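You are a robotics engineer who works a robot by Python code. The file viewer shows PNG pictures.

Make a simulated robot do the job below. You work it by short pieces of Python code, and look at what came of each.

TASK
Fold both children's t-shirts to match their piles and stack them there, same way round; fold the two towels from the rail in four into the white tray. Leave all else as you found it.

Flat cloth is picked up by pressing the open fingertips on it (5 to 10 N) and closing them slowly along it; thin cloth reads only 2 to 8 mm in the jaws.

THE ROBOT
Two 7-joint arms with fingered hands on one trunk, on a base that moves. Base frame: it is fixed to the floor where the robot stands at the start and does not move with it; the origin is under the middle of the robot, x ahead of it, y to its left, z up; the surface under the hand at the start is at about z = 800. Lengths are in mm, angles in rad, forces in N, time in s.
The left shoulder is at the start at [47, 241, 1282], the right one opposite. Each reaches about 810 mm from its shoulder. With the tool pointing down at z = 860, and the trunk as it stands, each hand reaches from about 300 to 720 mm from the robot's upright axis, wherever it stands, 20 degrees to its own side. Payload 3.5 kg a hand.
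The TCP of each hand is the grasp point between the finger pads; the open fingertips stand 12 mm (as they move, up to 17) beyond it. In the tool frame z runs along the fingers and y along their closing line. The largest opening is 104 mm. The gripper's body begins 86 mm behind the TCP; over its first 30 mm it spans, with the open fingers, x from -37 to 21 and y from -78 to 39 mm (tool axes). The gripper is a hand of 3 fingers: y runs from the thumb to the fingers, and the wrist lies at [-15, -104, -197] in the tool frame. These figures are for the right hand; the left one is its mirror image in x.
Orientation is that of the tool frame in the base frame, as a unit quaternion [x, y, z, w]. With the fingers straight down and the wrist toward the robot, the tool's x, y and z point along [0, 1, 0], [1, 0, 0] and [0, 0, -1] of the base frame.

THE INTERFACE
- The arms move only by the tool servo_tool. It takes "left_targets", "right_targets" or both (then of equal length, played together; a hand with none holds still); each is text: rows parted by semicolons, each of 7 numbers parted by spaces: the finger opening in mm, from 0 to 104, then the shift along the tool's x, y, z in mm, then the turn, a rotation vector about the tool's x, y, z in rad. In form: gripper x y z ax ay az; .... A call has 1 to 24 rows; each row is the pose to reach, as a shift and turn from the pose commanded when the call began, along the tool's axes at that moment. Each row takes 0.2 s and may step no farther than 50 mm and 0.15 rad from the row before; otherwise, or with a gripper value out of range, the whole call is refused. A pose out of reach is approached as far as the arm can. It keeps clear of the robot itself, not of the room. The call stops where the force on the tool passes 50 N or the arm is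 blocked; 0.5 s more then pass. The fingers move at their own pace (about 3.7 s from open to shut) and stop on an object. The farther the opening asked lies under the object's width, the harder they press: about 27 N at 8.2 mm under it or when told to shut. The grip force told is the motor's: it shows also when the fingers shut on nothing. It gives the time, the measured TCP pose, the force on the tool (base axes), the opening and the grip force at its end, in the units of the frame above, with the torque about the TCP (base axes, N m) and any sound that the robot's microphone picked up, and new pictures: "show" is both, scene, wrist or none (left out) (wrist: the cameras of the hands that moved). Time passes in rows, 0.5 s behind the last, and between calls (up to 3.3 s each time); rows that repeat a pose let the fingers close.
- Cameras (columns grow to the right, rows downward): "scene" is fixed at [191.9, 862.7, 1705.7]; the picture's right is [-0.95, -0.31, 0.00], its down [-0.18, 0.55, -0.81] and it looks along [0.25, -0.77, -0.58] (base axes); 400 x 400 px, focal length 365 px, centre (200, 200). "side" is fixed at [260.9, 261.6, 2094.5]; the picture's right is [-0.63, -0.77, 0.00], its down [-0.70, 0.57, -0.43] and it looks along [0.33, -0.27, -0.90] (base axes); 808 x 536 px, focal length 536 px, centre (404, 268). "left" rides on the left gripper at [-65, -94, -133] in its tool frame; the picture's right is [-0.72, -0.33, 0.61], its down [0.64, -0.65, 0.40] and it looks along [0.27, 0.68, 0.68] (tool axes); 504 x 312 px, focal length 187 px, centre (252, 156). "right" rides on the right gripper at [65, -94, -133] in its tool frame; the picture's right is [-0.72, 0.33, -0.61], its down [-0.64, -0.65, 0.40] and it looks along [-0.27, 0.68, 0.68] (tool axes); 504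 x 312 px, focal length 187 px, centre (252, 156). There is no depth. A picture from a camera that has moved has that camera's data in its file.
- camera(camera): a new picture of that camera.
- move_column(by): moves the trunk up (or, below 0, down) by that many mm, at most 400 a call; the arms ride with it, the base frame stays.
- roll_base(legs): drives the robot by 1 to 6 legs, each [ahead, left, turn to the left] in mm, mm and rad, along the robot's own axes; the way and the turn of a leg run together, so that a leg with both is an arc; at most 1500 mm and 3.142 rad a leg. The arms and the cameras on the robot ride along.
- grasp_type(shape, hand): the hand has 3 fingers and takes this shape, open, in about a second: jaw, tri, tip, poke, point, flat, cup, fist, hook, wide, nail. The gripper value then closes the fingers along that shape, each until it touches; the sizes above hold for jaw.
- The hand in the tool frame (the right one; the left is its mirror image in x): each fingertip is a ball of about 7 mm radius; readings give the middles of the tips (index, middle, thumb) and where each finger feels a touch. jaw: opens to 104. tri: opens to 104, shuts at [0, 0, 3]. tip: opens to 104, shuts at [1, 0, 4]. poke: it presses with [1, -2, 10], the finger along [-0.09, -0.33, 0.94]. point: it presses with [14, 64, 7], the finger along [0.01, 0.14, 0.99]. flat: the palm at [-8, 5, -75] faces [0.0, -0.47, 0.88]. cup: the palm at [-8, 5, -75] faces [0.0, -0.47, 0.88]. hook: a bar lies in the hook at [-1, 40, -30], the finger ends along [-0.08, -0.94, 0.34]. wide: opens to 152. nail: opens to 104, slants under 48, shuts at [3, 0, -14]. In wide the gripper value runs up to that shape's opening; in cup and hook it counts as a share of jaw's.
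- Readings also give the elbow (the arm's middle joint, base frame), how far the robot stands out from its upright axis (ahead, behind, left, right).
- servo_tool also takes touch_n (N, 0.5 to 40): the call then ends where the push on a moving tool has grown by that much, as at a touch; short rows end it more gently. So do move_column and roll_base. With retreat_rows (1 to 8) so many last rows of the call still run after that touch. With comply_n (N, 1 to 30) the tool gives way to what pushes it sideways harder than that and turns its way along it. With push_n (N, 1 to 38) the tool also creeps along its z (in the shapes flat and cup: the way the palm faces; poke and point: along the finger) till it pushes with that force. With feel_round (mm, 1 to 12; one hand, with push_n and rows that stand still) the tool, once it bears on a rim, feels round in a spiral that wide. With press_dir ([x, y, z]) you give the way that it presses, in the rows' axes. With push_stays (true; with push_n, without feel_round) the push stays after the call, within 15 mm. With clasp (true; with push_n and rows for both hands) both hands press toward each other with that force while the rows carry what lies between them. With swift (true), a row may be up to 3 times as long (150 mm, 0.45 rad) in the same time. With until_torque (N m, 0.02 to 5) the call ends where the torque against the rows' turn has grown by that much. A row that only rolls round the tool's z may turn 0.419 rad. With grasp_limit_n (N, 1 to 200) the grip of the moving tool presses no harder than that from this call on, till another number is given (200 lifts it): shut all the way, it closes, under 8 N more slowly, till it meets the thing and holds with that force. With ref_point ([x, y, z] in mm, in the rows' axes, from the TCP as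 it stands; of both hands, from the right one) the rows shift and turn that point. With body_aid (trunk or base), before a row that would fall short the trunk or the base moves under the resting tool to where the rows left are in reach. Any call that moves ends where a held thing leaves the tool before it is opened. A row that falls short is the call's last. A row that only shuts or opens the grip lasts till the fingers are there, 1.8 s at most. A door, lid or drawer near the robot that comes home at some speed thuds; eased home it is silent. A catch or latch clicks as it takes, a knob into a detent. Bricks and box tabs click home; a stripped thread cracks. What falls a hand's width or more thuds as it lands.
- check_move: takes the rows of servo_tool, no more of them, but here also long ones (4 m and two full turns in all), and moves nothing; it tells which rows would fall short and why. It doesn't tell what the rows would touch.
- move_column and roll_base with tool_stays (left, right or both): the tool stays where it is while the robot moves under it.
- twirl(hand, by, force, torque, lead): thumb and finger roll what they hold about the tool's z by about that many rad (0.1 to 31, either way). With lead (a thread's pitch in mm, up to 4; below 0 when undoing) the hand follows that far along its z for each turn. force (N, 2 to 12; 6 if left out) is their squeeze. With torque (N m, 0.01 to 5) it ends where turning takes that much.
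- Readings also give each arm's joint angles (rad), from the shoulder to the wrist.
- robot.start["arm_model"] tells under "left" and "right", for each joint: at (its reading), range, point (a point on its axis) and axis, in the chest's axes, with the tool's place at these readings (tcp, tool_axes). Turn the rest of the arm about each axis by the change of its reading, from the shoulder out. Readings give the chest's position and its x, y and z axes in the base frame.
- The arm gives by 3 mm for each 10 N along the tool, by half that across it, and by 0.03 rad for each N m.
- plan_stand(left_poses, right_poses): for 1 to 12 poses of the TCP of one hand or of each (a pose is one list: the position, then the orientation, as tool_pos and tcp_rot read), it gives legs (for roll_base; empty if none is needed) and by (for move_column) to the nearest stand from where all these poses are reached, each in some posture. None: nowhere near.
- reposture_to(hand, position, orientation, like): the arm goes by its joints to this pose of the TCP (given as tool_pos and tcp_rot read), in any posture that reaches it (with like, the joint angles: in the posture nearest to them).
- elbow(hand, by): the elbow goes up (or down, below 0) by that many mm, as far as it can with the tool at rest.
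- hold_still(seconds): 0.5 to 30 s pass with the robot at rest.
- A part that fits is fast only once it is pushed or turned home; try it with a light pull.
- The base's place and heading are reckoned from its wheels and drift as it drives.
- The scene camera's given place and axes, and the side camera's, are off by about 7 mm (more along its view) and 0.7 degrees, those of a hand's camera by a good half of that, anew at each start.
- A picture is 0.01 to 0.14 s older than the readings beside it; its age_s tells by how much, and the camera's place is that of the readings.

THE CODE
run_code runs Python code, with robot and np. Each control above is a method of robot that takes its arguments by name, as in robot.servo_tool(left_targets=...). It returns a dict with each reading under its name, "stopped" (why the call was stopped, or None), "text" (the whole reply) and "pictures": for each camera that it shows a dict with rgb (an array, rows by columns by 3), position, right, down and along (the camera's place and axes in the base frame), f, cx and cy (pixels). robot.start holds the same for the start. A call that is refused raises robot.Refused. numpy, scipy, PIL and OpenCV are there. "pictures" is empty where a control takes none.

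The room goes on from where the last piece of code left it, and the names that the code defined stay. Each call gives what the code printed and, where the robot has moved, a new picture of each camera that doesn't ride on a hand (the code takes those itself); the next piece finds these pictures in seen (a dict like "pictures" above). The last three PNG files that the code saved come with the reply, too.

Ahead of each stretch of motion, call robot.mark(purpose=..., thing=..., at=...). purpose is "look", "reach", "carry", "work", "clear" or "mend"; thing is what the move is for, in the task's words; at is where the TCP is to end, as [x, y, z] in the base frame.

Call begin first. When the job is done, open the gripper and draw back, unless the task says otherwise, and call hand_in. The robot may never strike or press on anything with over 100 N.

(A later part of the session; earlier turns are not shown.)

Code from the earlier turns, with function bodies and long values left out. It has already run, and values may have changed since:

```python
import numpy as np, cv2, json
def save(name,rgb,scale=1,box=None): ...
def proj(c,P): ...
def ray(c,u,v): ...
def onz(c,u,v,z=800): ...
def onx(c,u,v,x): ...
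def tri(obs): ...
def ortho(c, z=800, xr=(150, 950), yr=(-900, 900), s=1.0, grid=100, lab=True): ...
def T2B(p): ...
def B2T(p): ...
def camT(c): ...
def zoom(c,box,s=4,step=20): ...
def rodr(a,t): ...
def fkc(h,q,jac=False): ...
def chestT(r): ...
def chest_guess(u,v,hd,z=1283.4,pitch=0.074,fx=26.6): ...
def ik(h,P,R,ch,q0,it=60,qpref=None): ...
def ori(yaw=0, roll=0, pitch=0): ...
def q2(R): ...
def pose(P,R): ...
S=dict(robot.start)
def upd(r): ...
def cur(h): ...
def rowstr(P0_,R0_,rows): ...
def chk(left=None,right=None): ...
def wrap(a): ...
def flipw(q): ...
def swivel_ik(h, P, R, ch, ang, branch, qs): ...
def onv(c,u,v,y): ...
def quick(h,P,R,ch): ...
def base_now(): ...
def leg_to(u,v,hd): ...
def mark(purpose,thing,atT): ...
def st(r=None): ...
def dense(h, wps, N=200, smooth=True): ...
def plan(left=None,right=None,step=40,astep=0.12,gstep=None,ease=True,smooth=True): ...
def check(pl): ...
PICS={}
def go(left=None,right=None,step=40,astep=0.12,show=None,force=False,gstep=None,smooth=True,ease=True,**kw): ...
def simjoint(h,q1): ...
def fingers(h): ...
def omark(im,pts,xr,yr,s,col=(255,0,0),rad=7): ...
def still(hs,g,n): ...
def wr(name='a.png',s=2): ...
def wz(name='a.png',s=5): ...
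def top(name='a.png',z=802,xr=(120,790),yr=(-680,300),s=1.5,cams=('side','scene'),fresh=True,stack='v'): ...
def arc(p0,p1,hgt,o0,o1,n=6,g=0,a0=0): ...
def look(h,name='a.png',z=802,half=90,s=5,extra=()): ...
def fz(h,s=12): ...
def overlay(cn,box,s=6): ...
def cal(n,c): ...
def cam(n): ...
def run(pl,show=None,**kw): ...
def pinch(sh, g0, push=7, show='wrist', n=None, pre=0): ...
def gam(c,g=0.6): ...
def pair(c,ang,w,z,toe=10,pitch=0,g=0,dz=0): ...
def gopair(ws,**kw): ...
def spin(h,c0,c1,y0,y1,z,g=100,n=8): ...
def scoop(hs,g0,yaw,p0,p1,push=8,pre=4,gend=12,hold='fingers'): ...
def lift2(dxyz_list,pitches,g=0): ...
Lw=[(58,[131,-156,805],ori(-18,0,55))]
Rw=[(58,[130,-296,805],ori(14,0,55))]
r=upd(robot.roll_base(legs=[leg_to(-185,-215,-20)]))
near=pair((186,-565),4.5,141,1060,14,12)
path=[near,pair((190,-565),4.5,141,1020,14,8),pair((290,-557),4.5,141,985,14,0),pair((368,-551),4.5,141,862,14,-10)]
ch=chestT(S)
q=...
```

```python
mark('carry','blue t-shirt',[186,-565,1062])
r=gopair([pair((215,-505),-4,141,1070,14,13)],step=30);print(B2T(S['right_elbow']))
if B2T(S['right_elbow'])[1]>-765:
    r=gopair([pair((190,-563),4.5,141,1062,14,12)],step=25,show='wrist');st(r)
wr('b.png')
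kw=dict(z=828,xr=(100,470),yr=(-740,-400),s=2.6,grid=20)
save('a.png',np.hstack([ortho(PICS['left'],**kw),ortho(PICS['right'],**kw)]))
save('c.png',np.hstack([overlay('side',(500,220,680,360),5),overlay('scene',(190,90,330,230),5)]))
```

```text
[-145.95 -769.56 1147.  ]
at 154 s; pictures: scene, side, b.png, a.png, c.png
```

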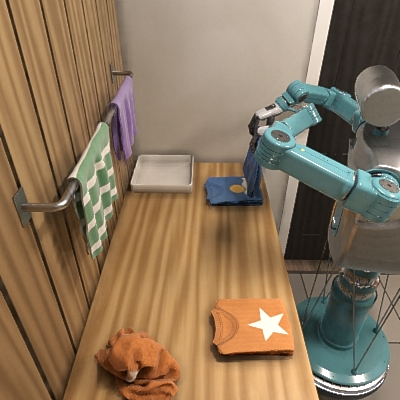

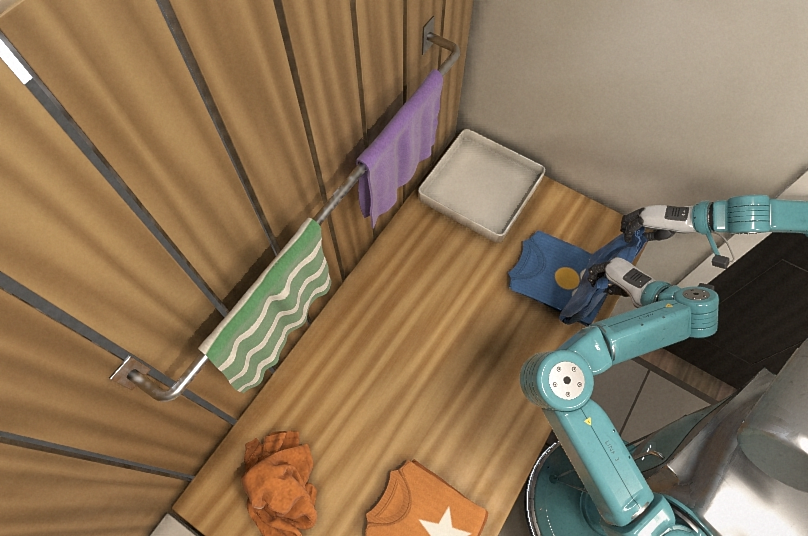

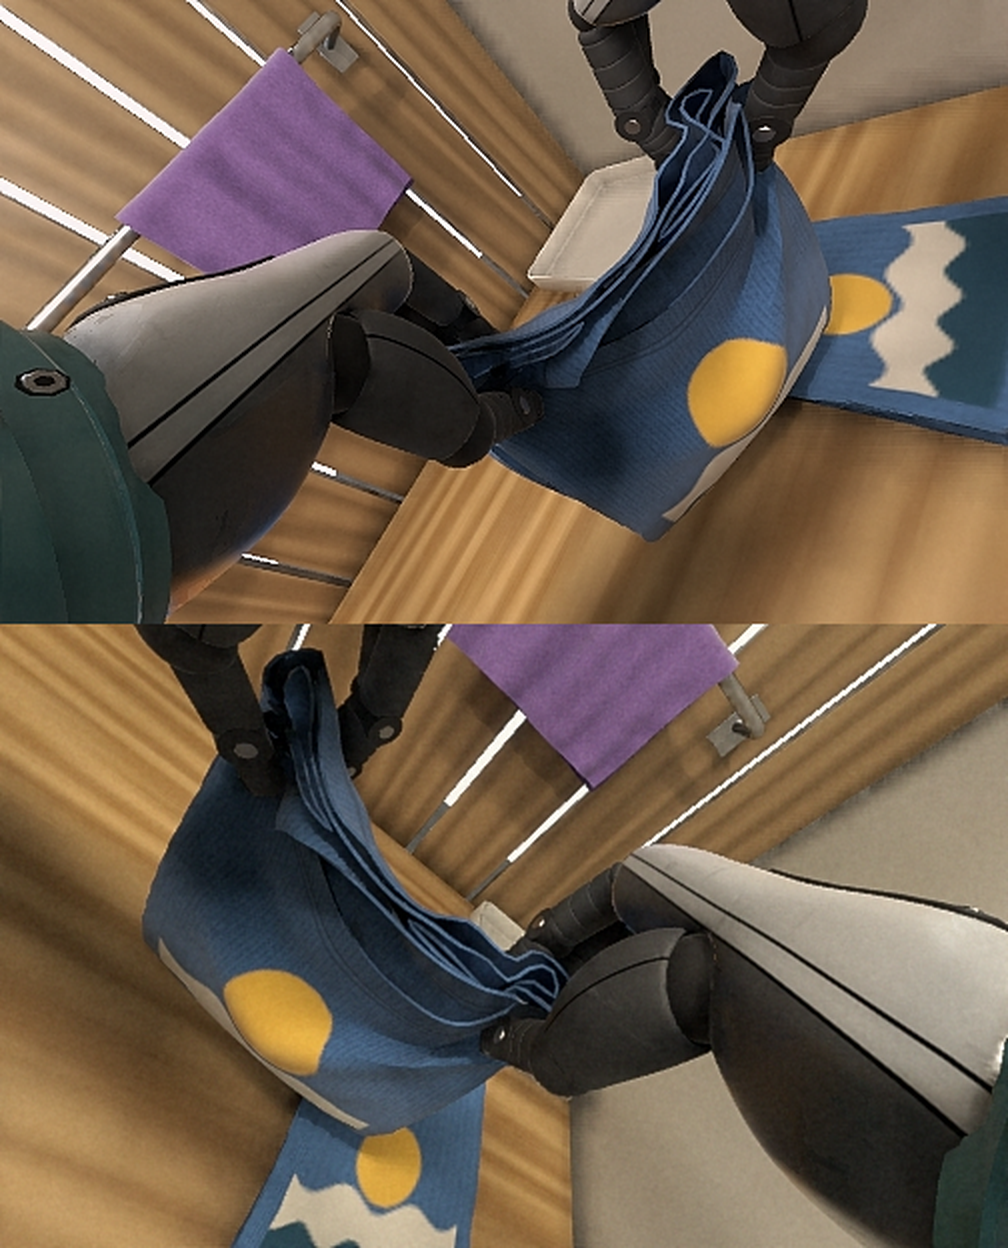

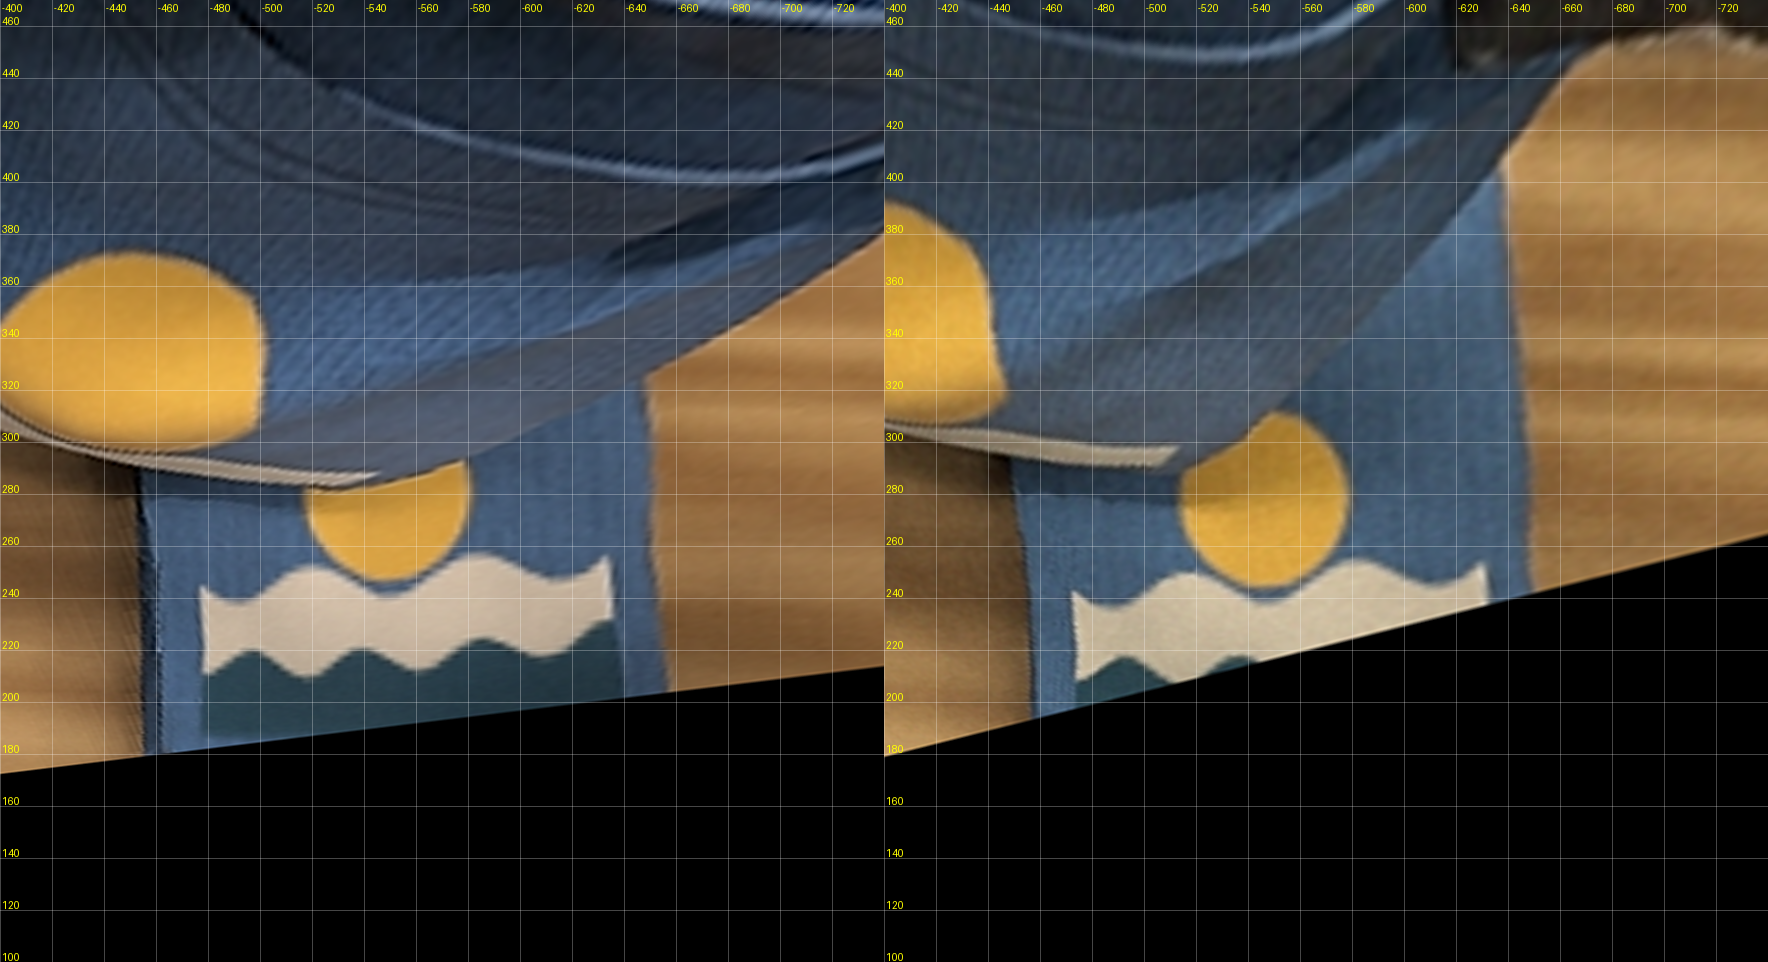

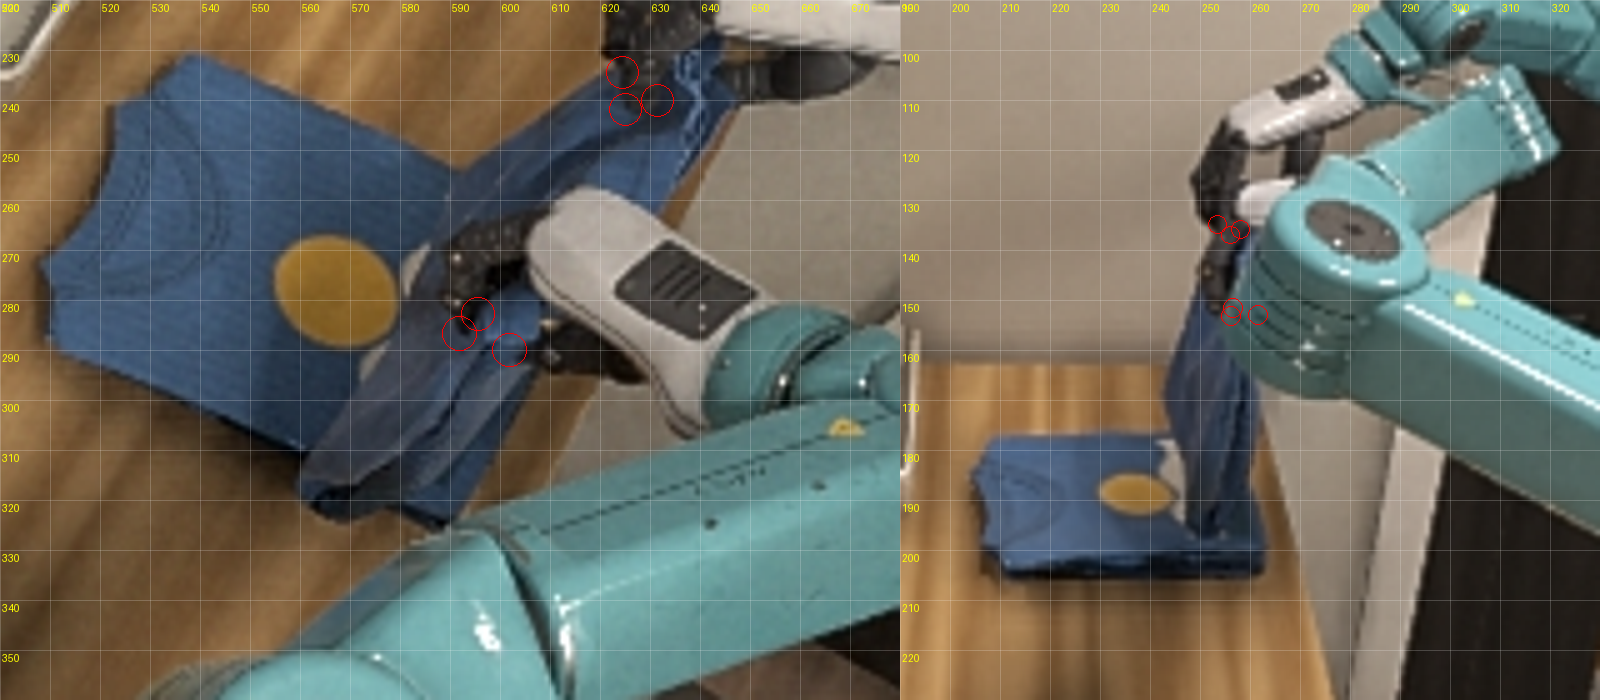

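```python
print('corner',tri([(PICS['side'],563,322),(PICS['scene'],250.5,197)]),cur('left')[0],cur('right')[0])
r=gopair([pair((180,-558),4.5,141,1062,14,10)],step=22,show='wrist');st(r)
wr('b.png')
kw=dict(z=828,xr=(100,470),yr=(-740,-400),s=2.6,grid=20)
save('a.png',np.hstack([ortho(PICS['left'],**kw),ortho(PICS['right'],**kw)]))
save('c.png',np.hstack([overlay('side',(500,220,680,360),5),overlay('scene',(190,90,330,230),5)]))
```

```text
corner (array([ 238.8, -414.8,  883.3]), array([1.6, 1.6])) [ 220.43 -435.11 1070.1 ] [ 211.1  -575.81 1069.6 ]
stopped: None | t 155.5 | []
  left [ 173.7 -487.3 1062. ] z [ 0.17 -0.03 -0.99] y [ 0.97 -0.17  0.17] open 7.7 gf 26.6 F [ 0.4 -0.9  0.3] q [ 2.1  -0.28 -1.58  1.6   1.18 -1.81  1.98] elb [ 182. -209. 1260.]
  right [ 185.7 -628.  1062.5] z [ 0.16  0.06 -0.98] y [0.93 0.31 0.17] open 4.1 gf 26.8 F [-0.2  1.4 -0.5] q [ 1.5   1.32 -1.02  2.09  1.6  -1.06  0.12] elb [-191. -773. 1152.]
at 156 s; pictures: scene, side, b.png, a.png, c.png
```

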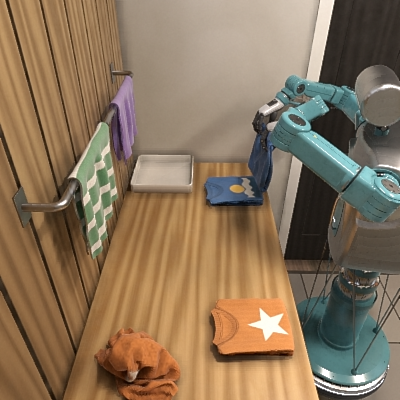

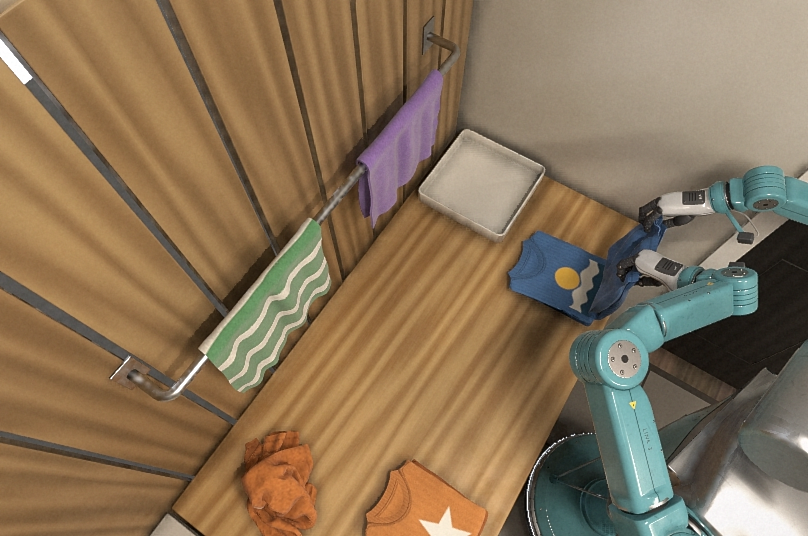

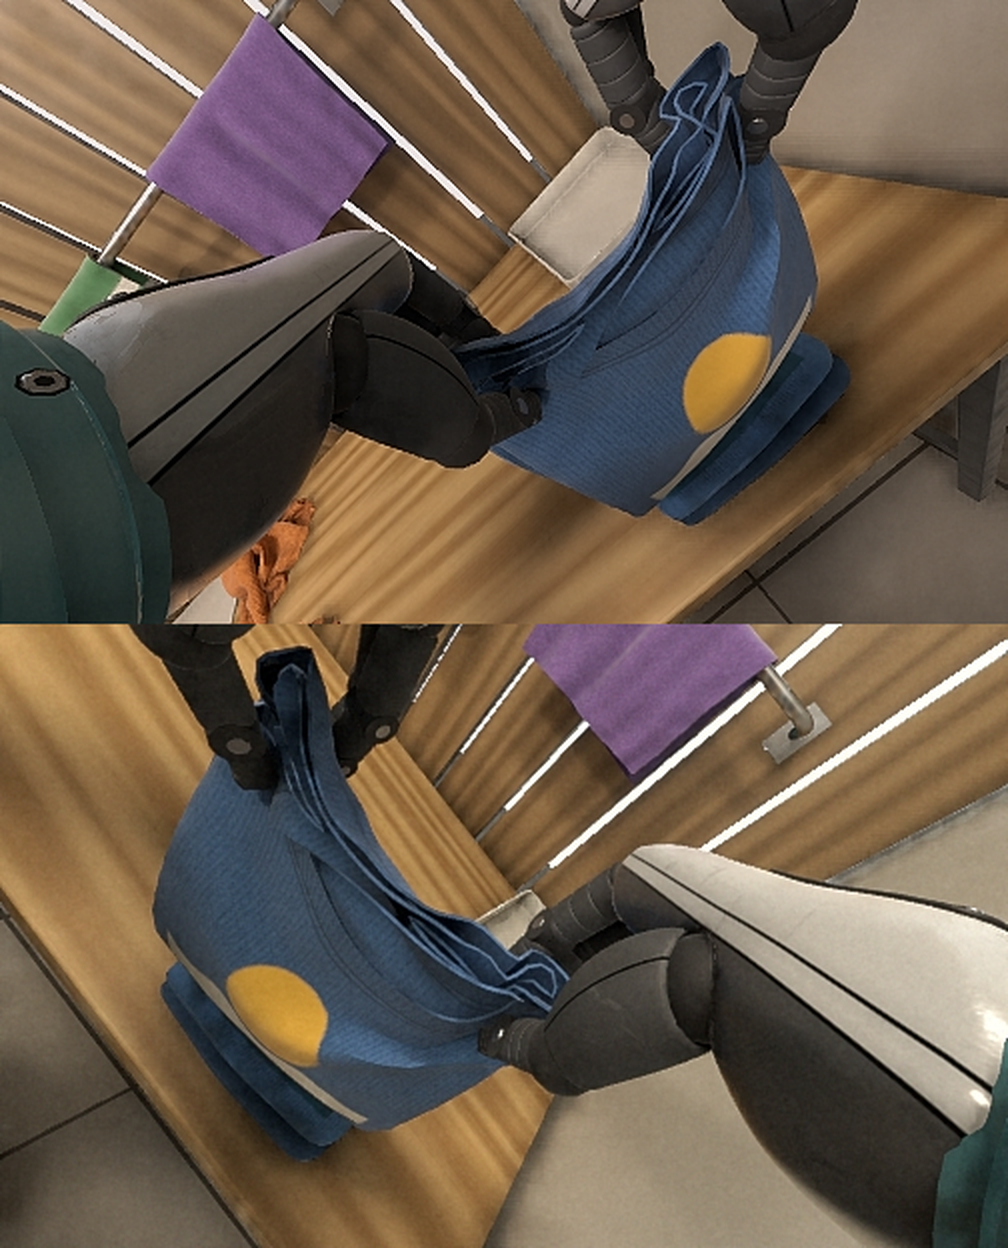

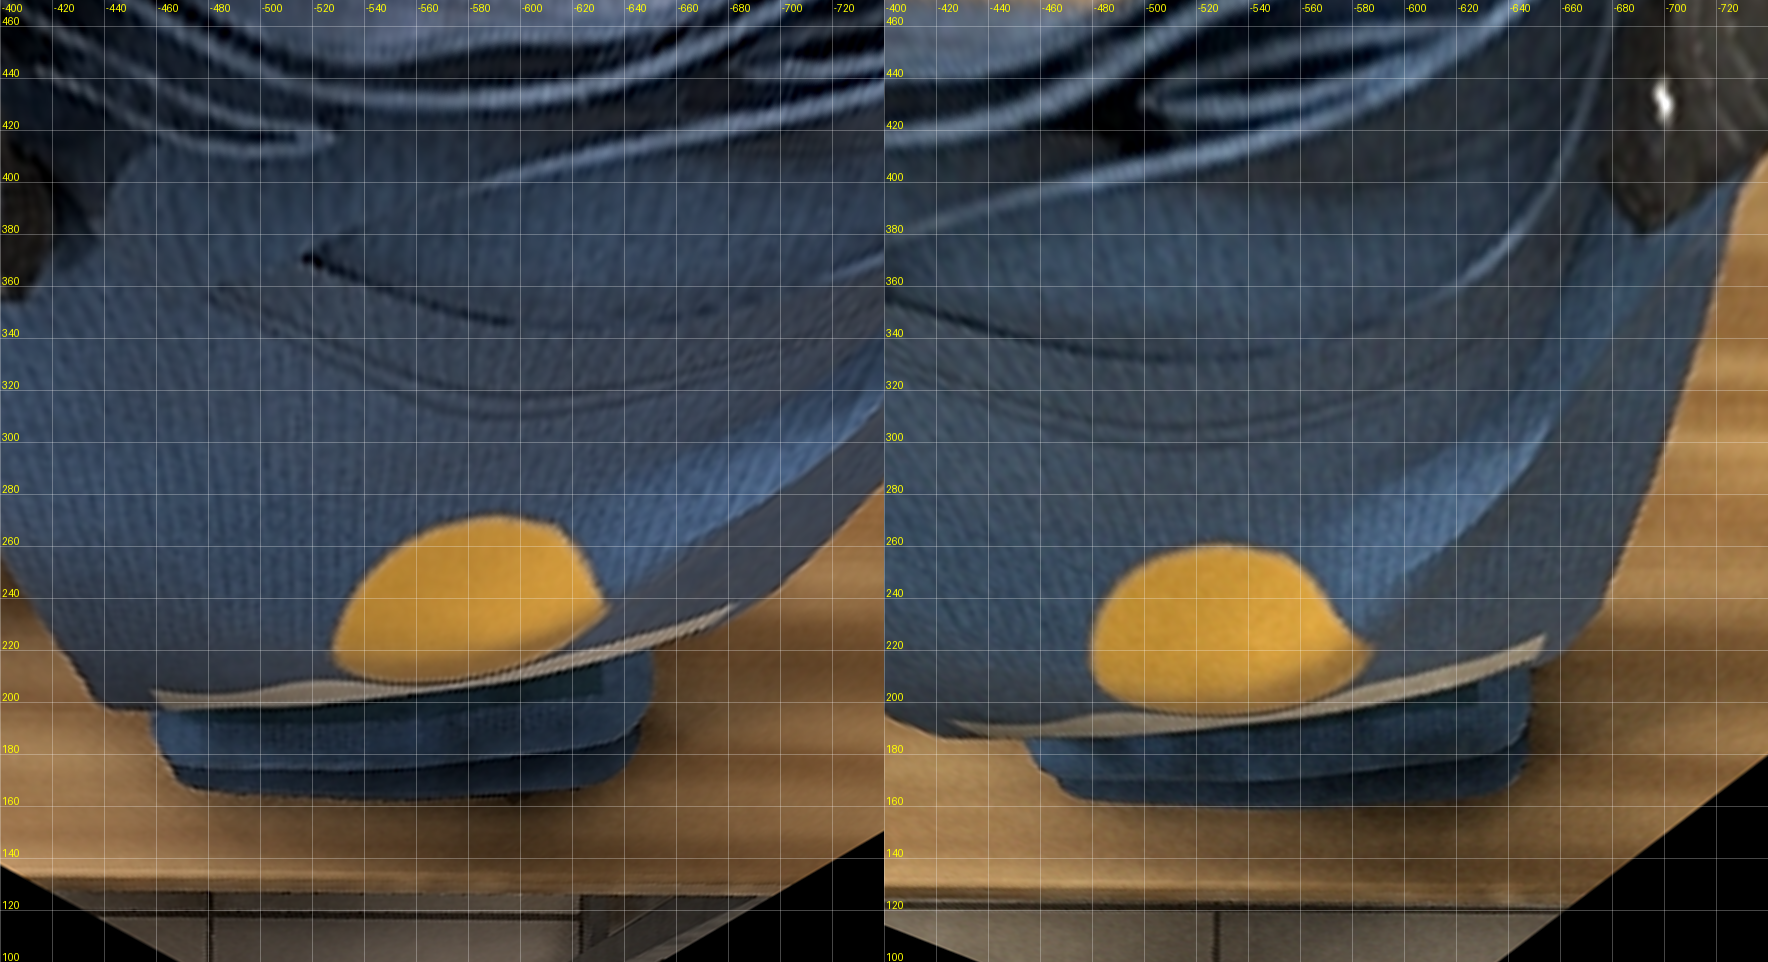

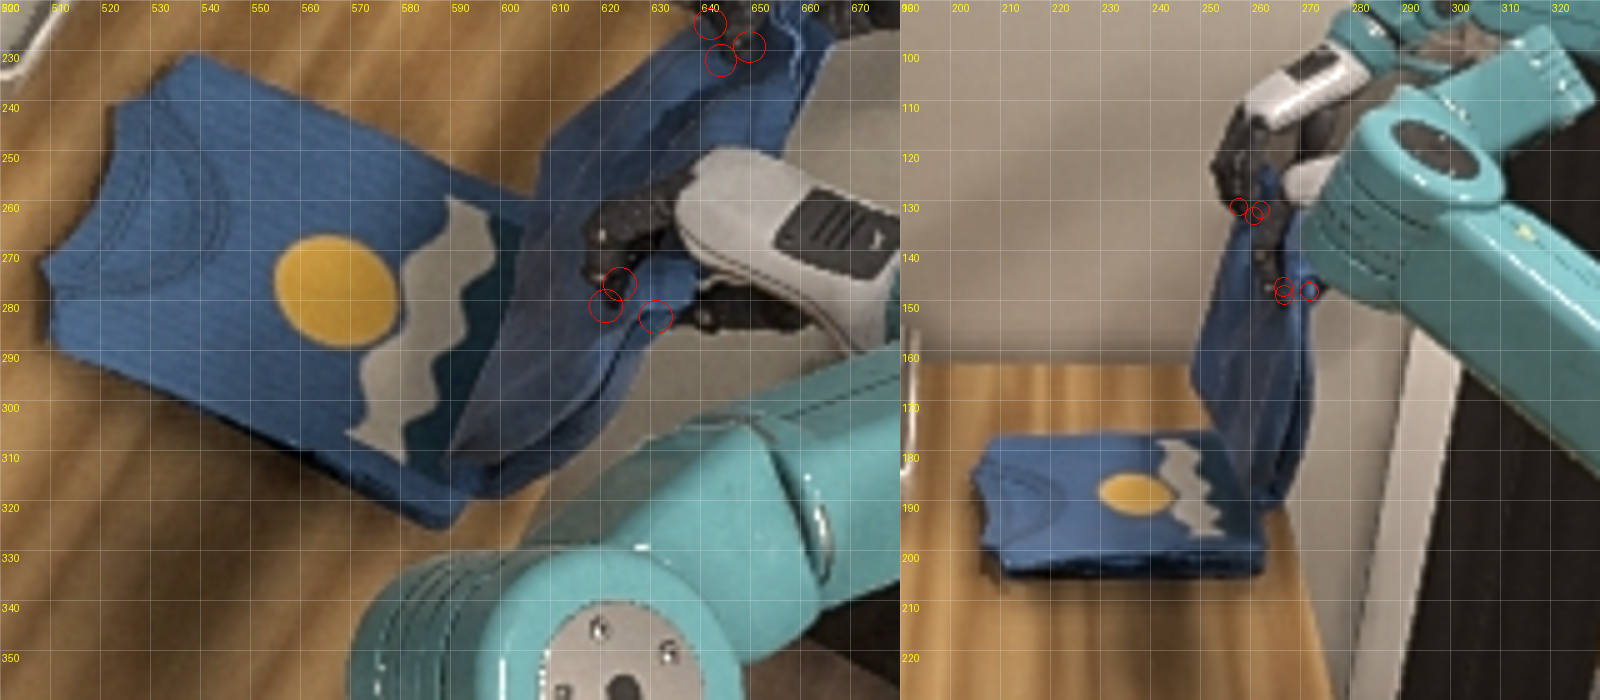

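```python
mark('carry','blue t-shirt',[364,-545,862])
r=gopair([pair((174,-558),4.5,141,1022,14,8),pair((215,-555),4.5,141,998,14,4),pair((275,-551),4.5,142,962,14,-4)],step=20,show='wrist');st(r)
kw=dict(z=838,xr=(100,470),yr=(-740,-400),s=2.6,grid=20)
save('a.png',np.hstack([ortho(PICS['left'],**kw),ortho(PICS['right'],**kw)]));wr('b.png')
```

```text
stopped: None | t 158.5 | []
  left [ 269.6 -480.1  961.4] z [-0.07  0.01 -1.  ] y [ 0.98 -0.16 -0.07] open 5.6 gf 26.8 F [-0.4 -0.9 -0.3] q [ 1.78 -0.12 -1.61  1.39  1.05 -1.59  1.68] elb [ 228. -174. 1175.]
  right [ 280.1 -622.5  961. ] z [-0.07 -0.03 -1.  ] y [ 0.95  0.32 -0.07] open 4.0 gf 27.0 F [-0.4  1.4 -0.5] q [ 1.49  0.88 -1.21  1.66  1.38 -1.18  0.07] elb [ -65. -743. 1120.]
at 159 s; pictures: scene, side, a.png, b.png
```

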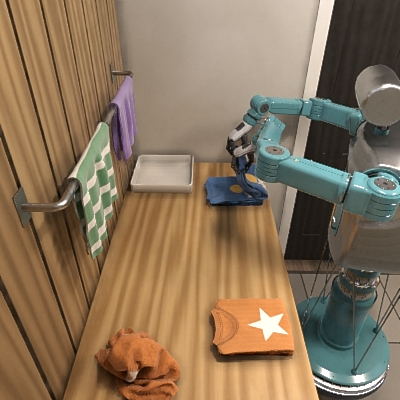

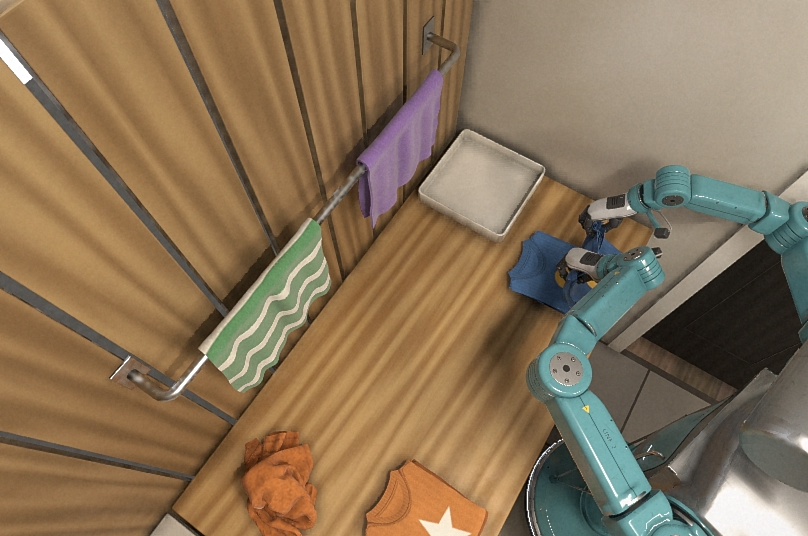

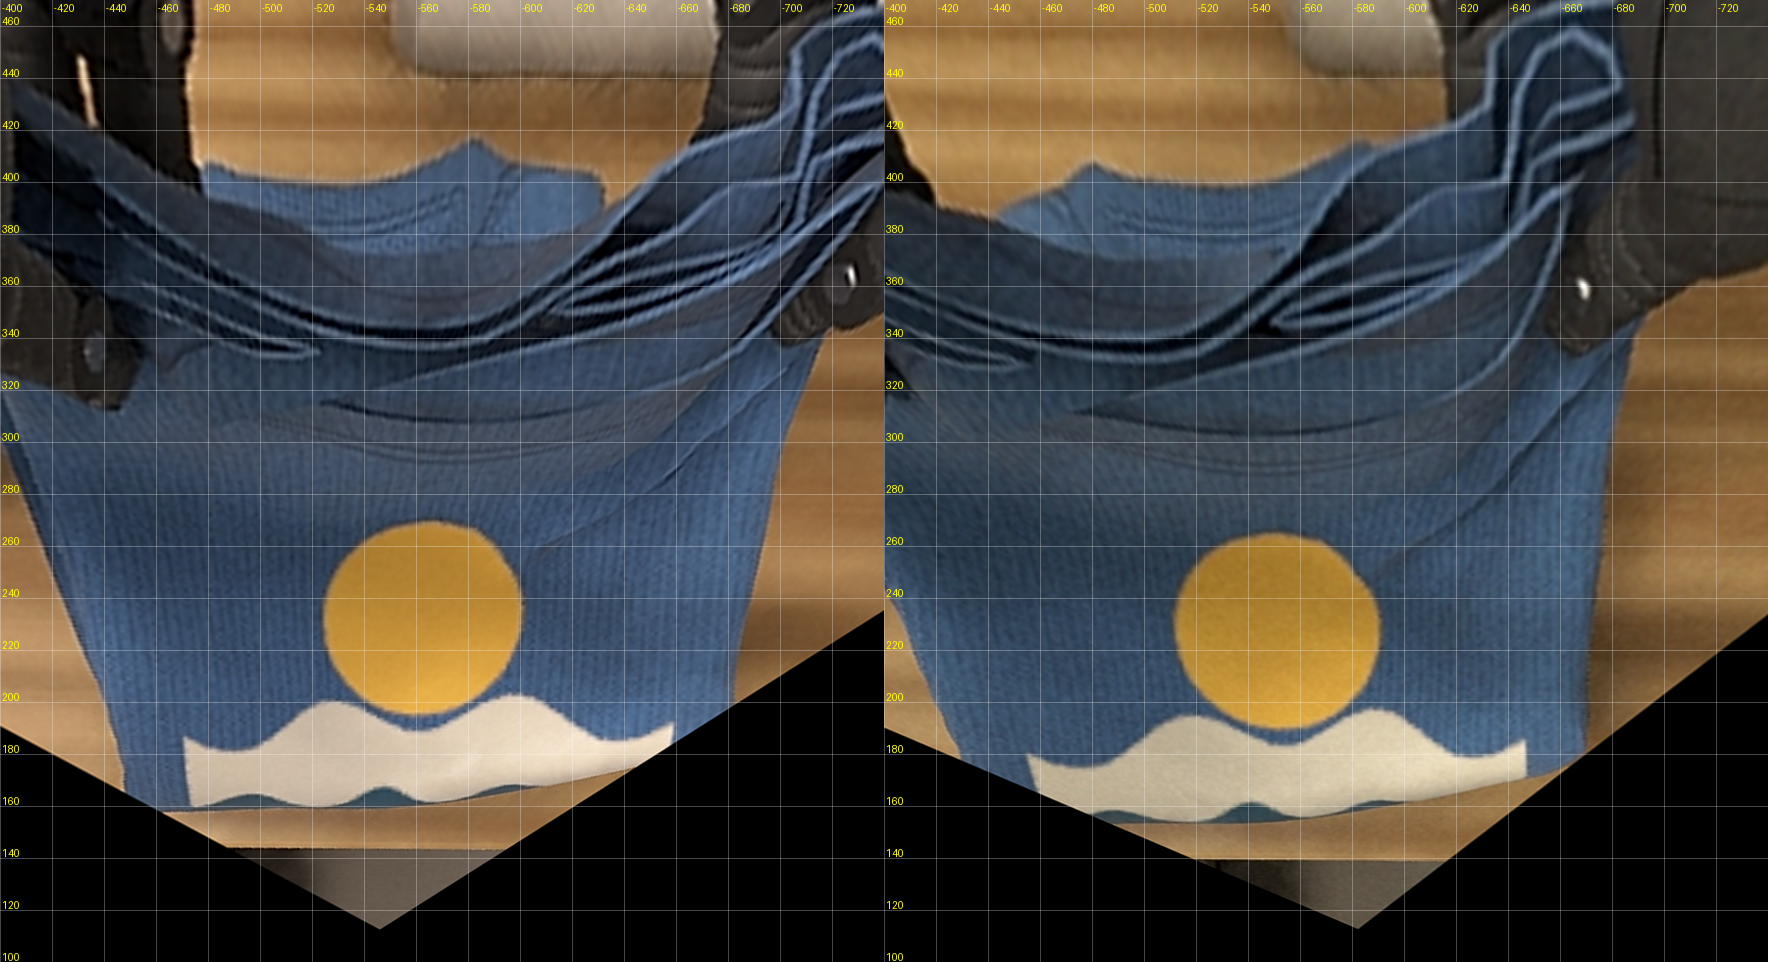

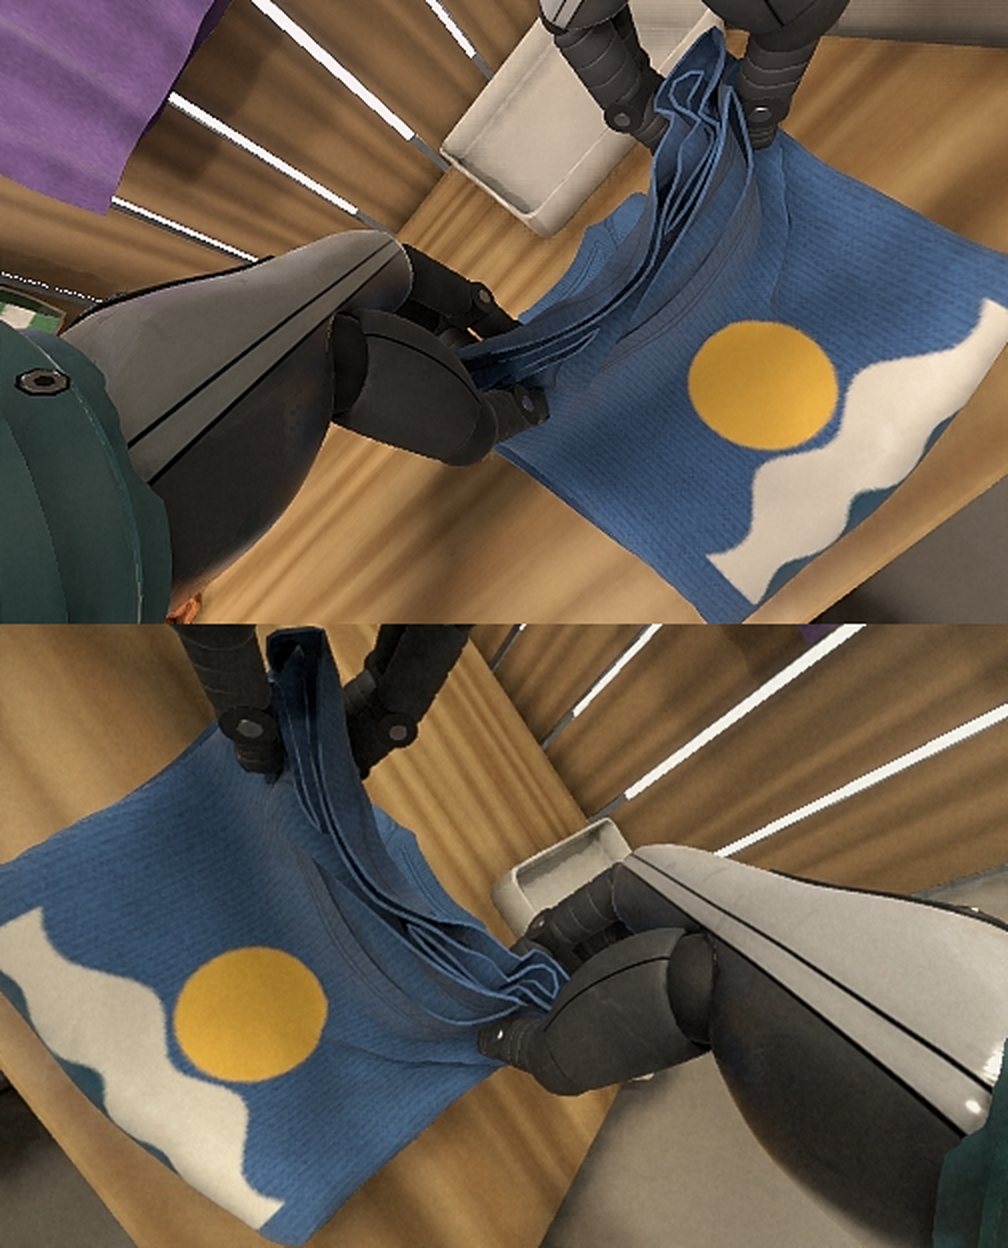

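```python
r=gopair([pair((338,-546),4.5,143,920,14,-8),pair((376,-544),4.5,144,866,14,-10)],step=18,show='wrist');st(r)
kw=dict(z=845,xr=(100,470),yr=(-740,-400),s=2.6,grid=20)
save('a.png',np.hstack([ortho(cam('scene'),**kw),ortho(PICS['left'],**kw)]));wr('b.png')
```

```text
stopped: None | t 165.7 | []
  left [ 370.5 -471.5  868. ] z [-0.17  0.03 -0.99] y [ 0.97 -0.16 -0.17] open 5.3 gf 26.9 F [-0.6 -1.5  1.3] q [ 1.59 -0.14 -1.64  0.87  1.03 -1.29  1.29] elb [ 221. -181. 1117.]
  right [ 381.1 -615.2  868. ] z [-0.16 -0.05 -0.99] y [ 0.93  0.32 -0.17] open 3.9 gf 26.5 F [-0.1  2.   1.3] q [ 1.46  0.41 -1.25  0.89  1.36 -1.1  -0.26] elb [  41. -653. 1091.]
at 166 s; pictures: scene, side, a.png, b.png
```

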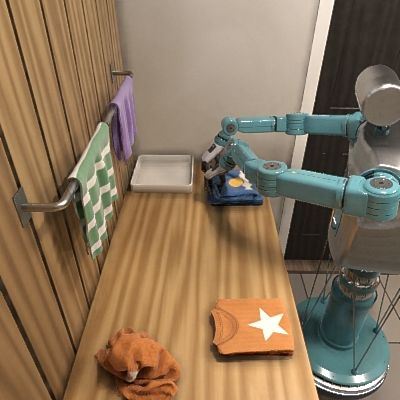

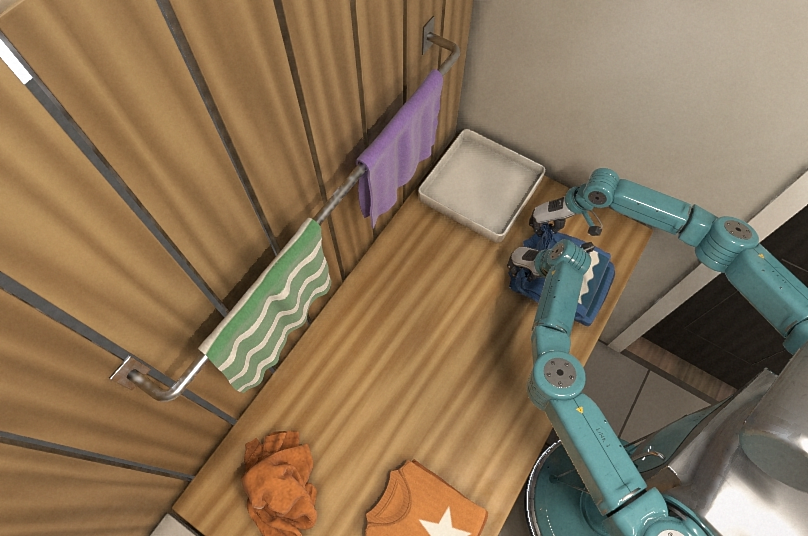

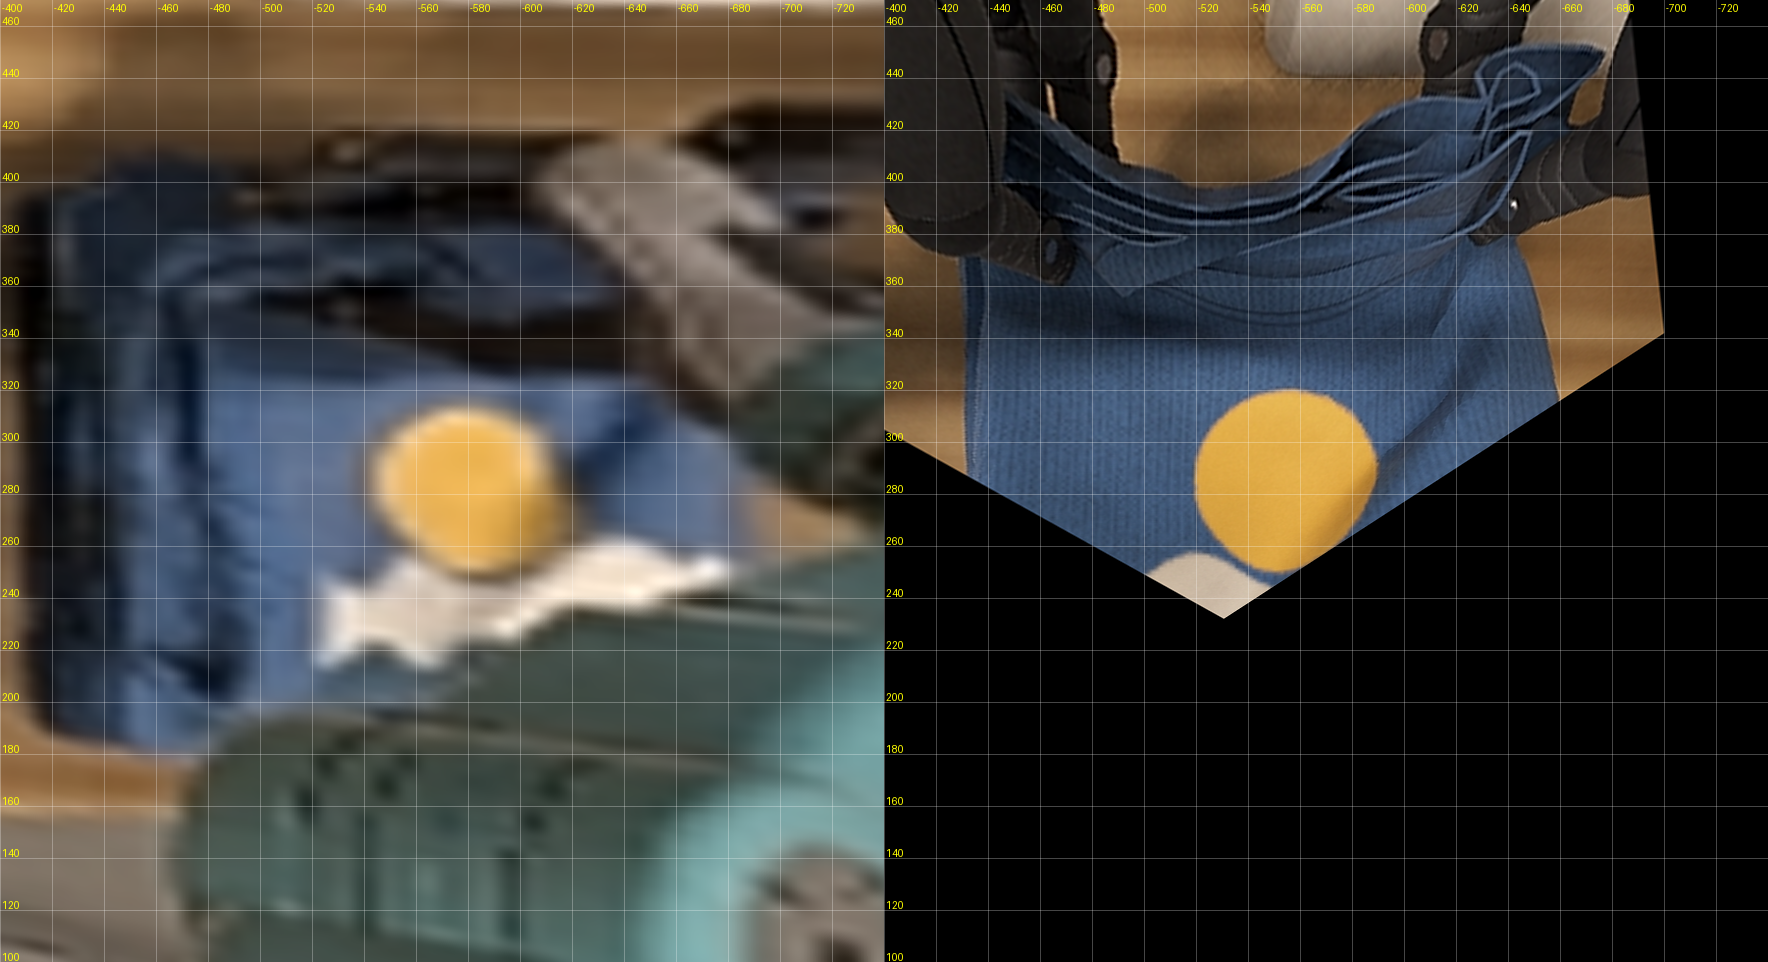

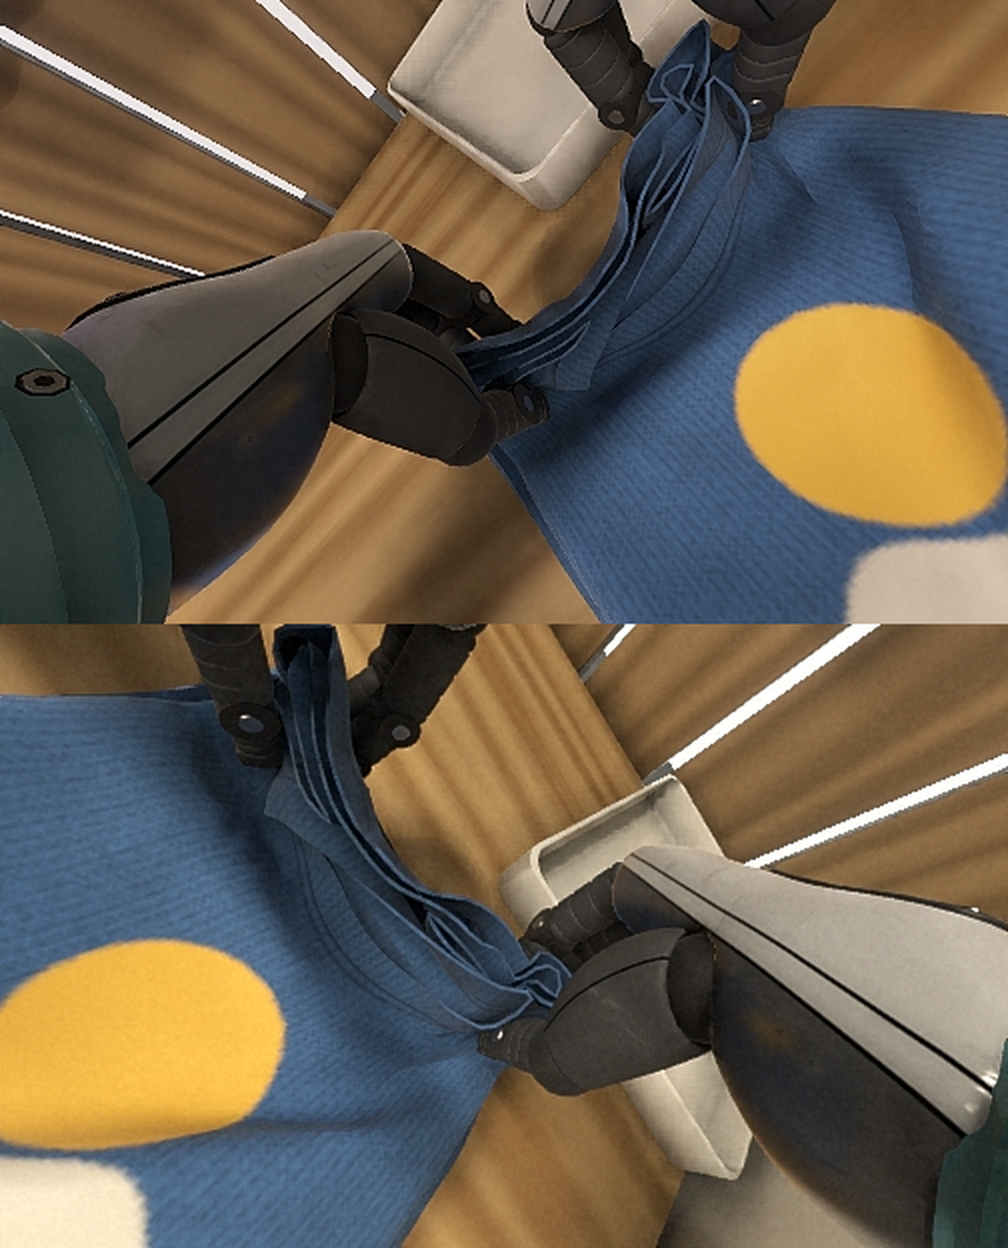

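```python
mark('clear','blue t-shirt',[400,-520,960])
r=gopair([pair((386,-543),4.5,144,871,14,-6,30),pair((400,-542),4.5,146,876,14,2,44),pair((436,-539),4.5,150,880,14,12,44),pair((400,-520),0,190,960,14,10,44)],step=20,gstep=5.5,show='wrist');st(r)
kw=dict(z=860,xr=(100,470),yr=(-740,-400),s=2.6,grid=20)
save('a.png',np.hstack([ortho(cam('scene'),**kw),ortho(cam('side'),**kw)]));wr('b.png')
```

```text
stopped: None | t 170.1 | []
  left [ 400.5 -425.1  958.8] z [ 0.17 -0.04 -0.98] y [ 0.96 -0.24  0.18] open 43.3 gf 0.1 F [ 0.5 -0.5  0.5] q [ 1.68  0.16 -1.58  1.47  0.7  -1.43  1.47] elb [ 262.  -98. 1143.]
  right [ 400.3 -615.8  957.8] z [ 0.17  0.04 -0.99] y [0.96 0.24 0.17] open 41.2 gf 0.1 F [-0.1  0.3 -0.3] q [ 1.47  0.64 -1.2   1.28  1.31 -0.89  0.  ] elb [  -4. -703. 1103.]
at 170 s; pictures: scene, side, a.png, b.png
```

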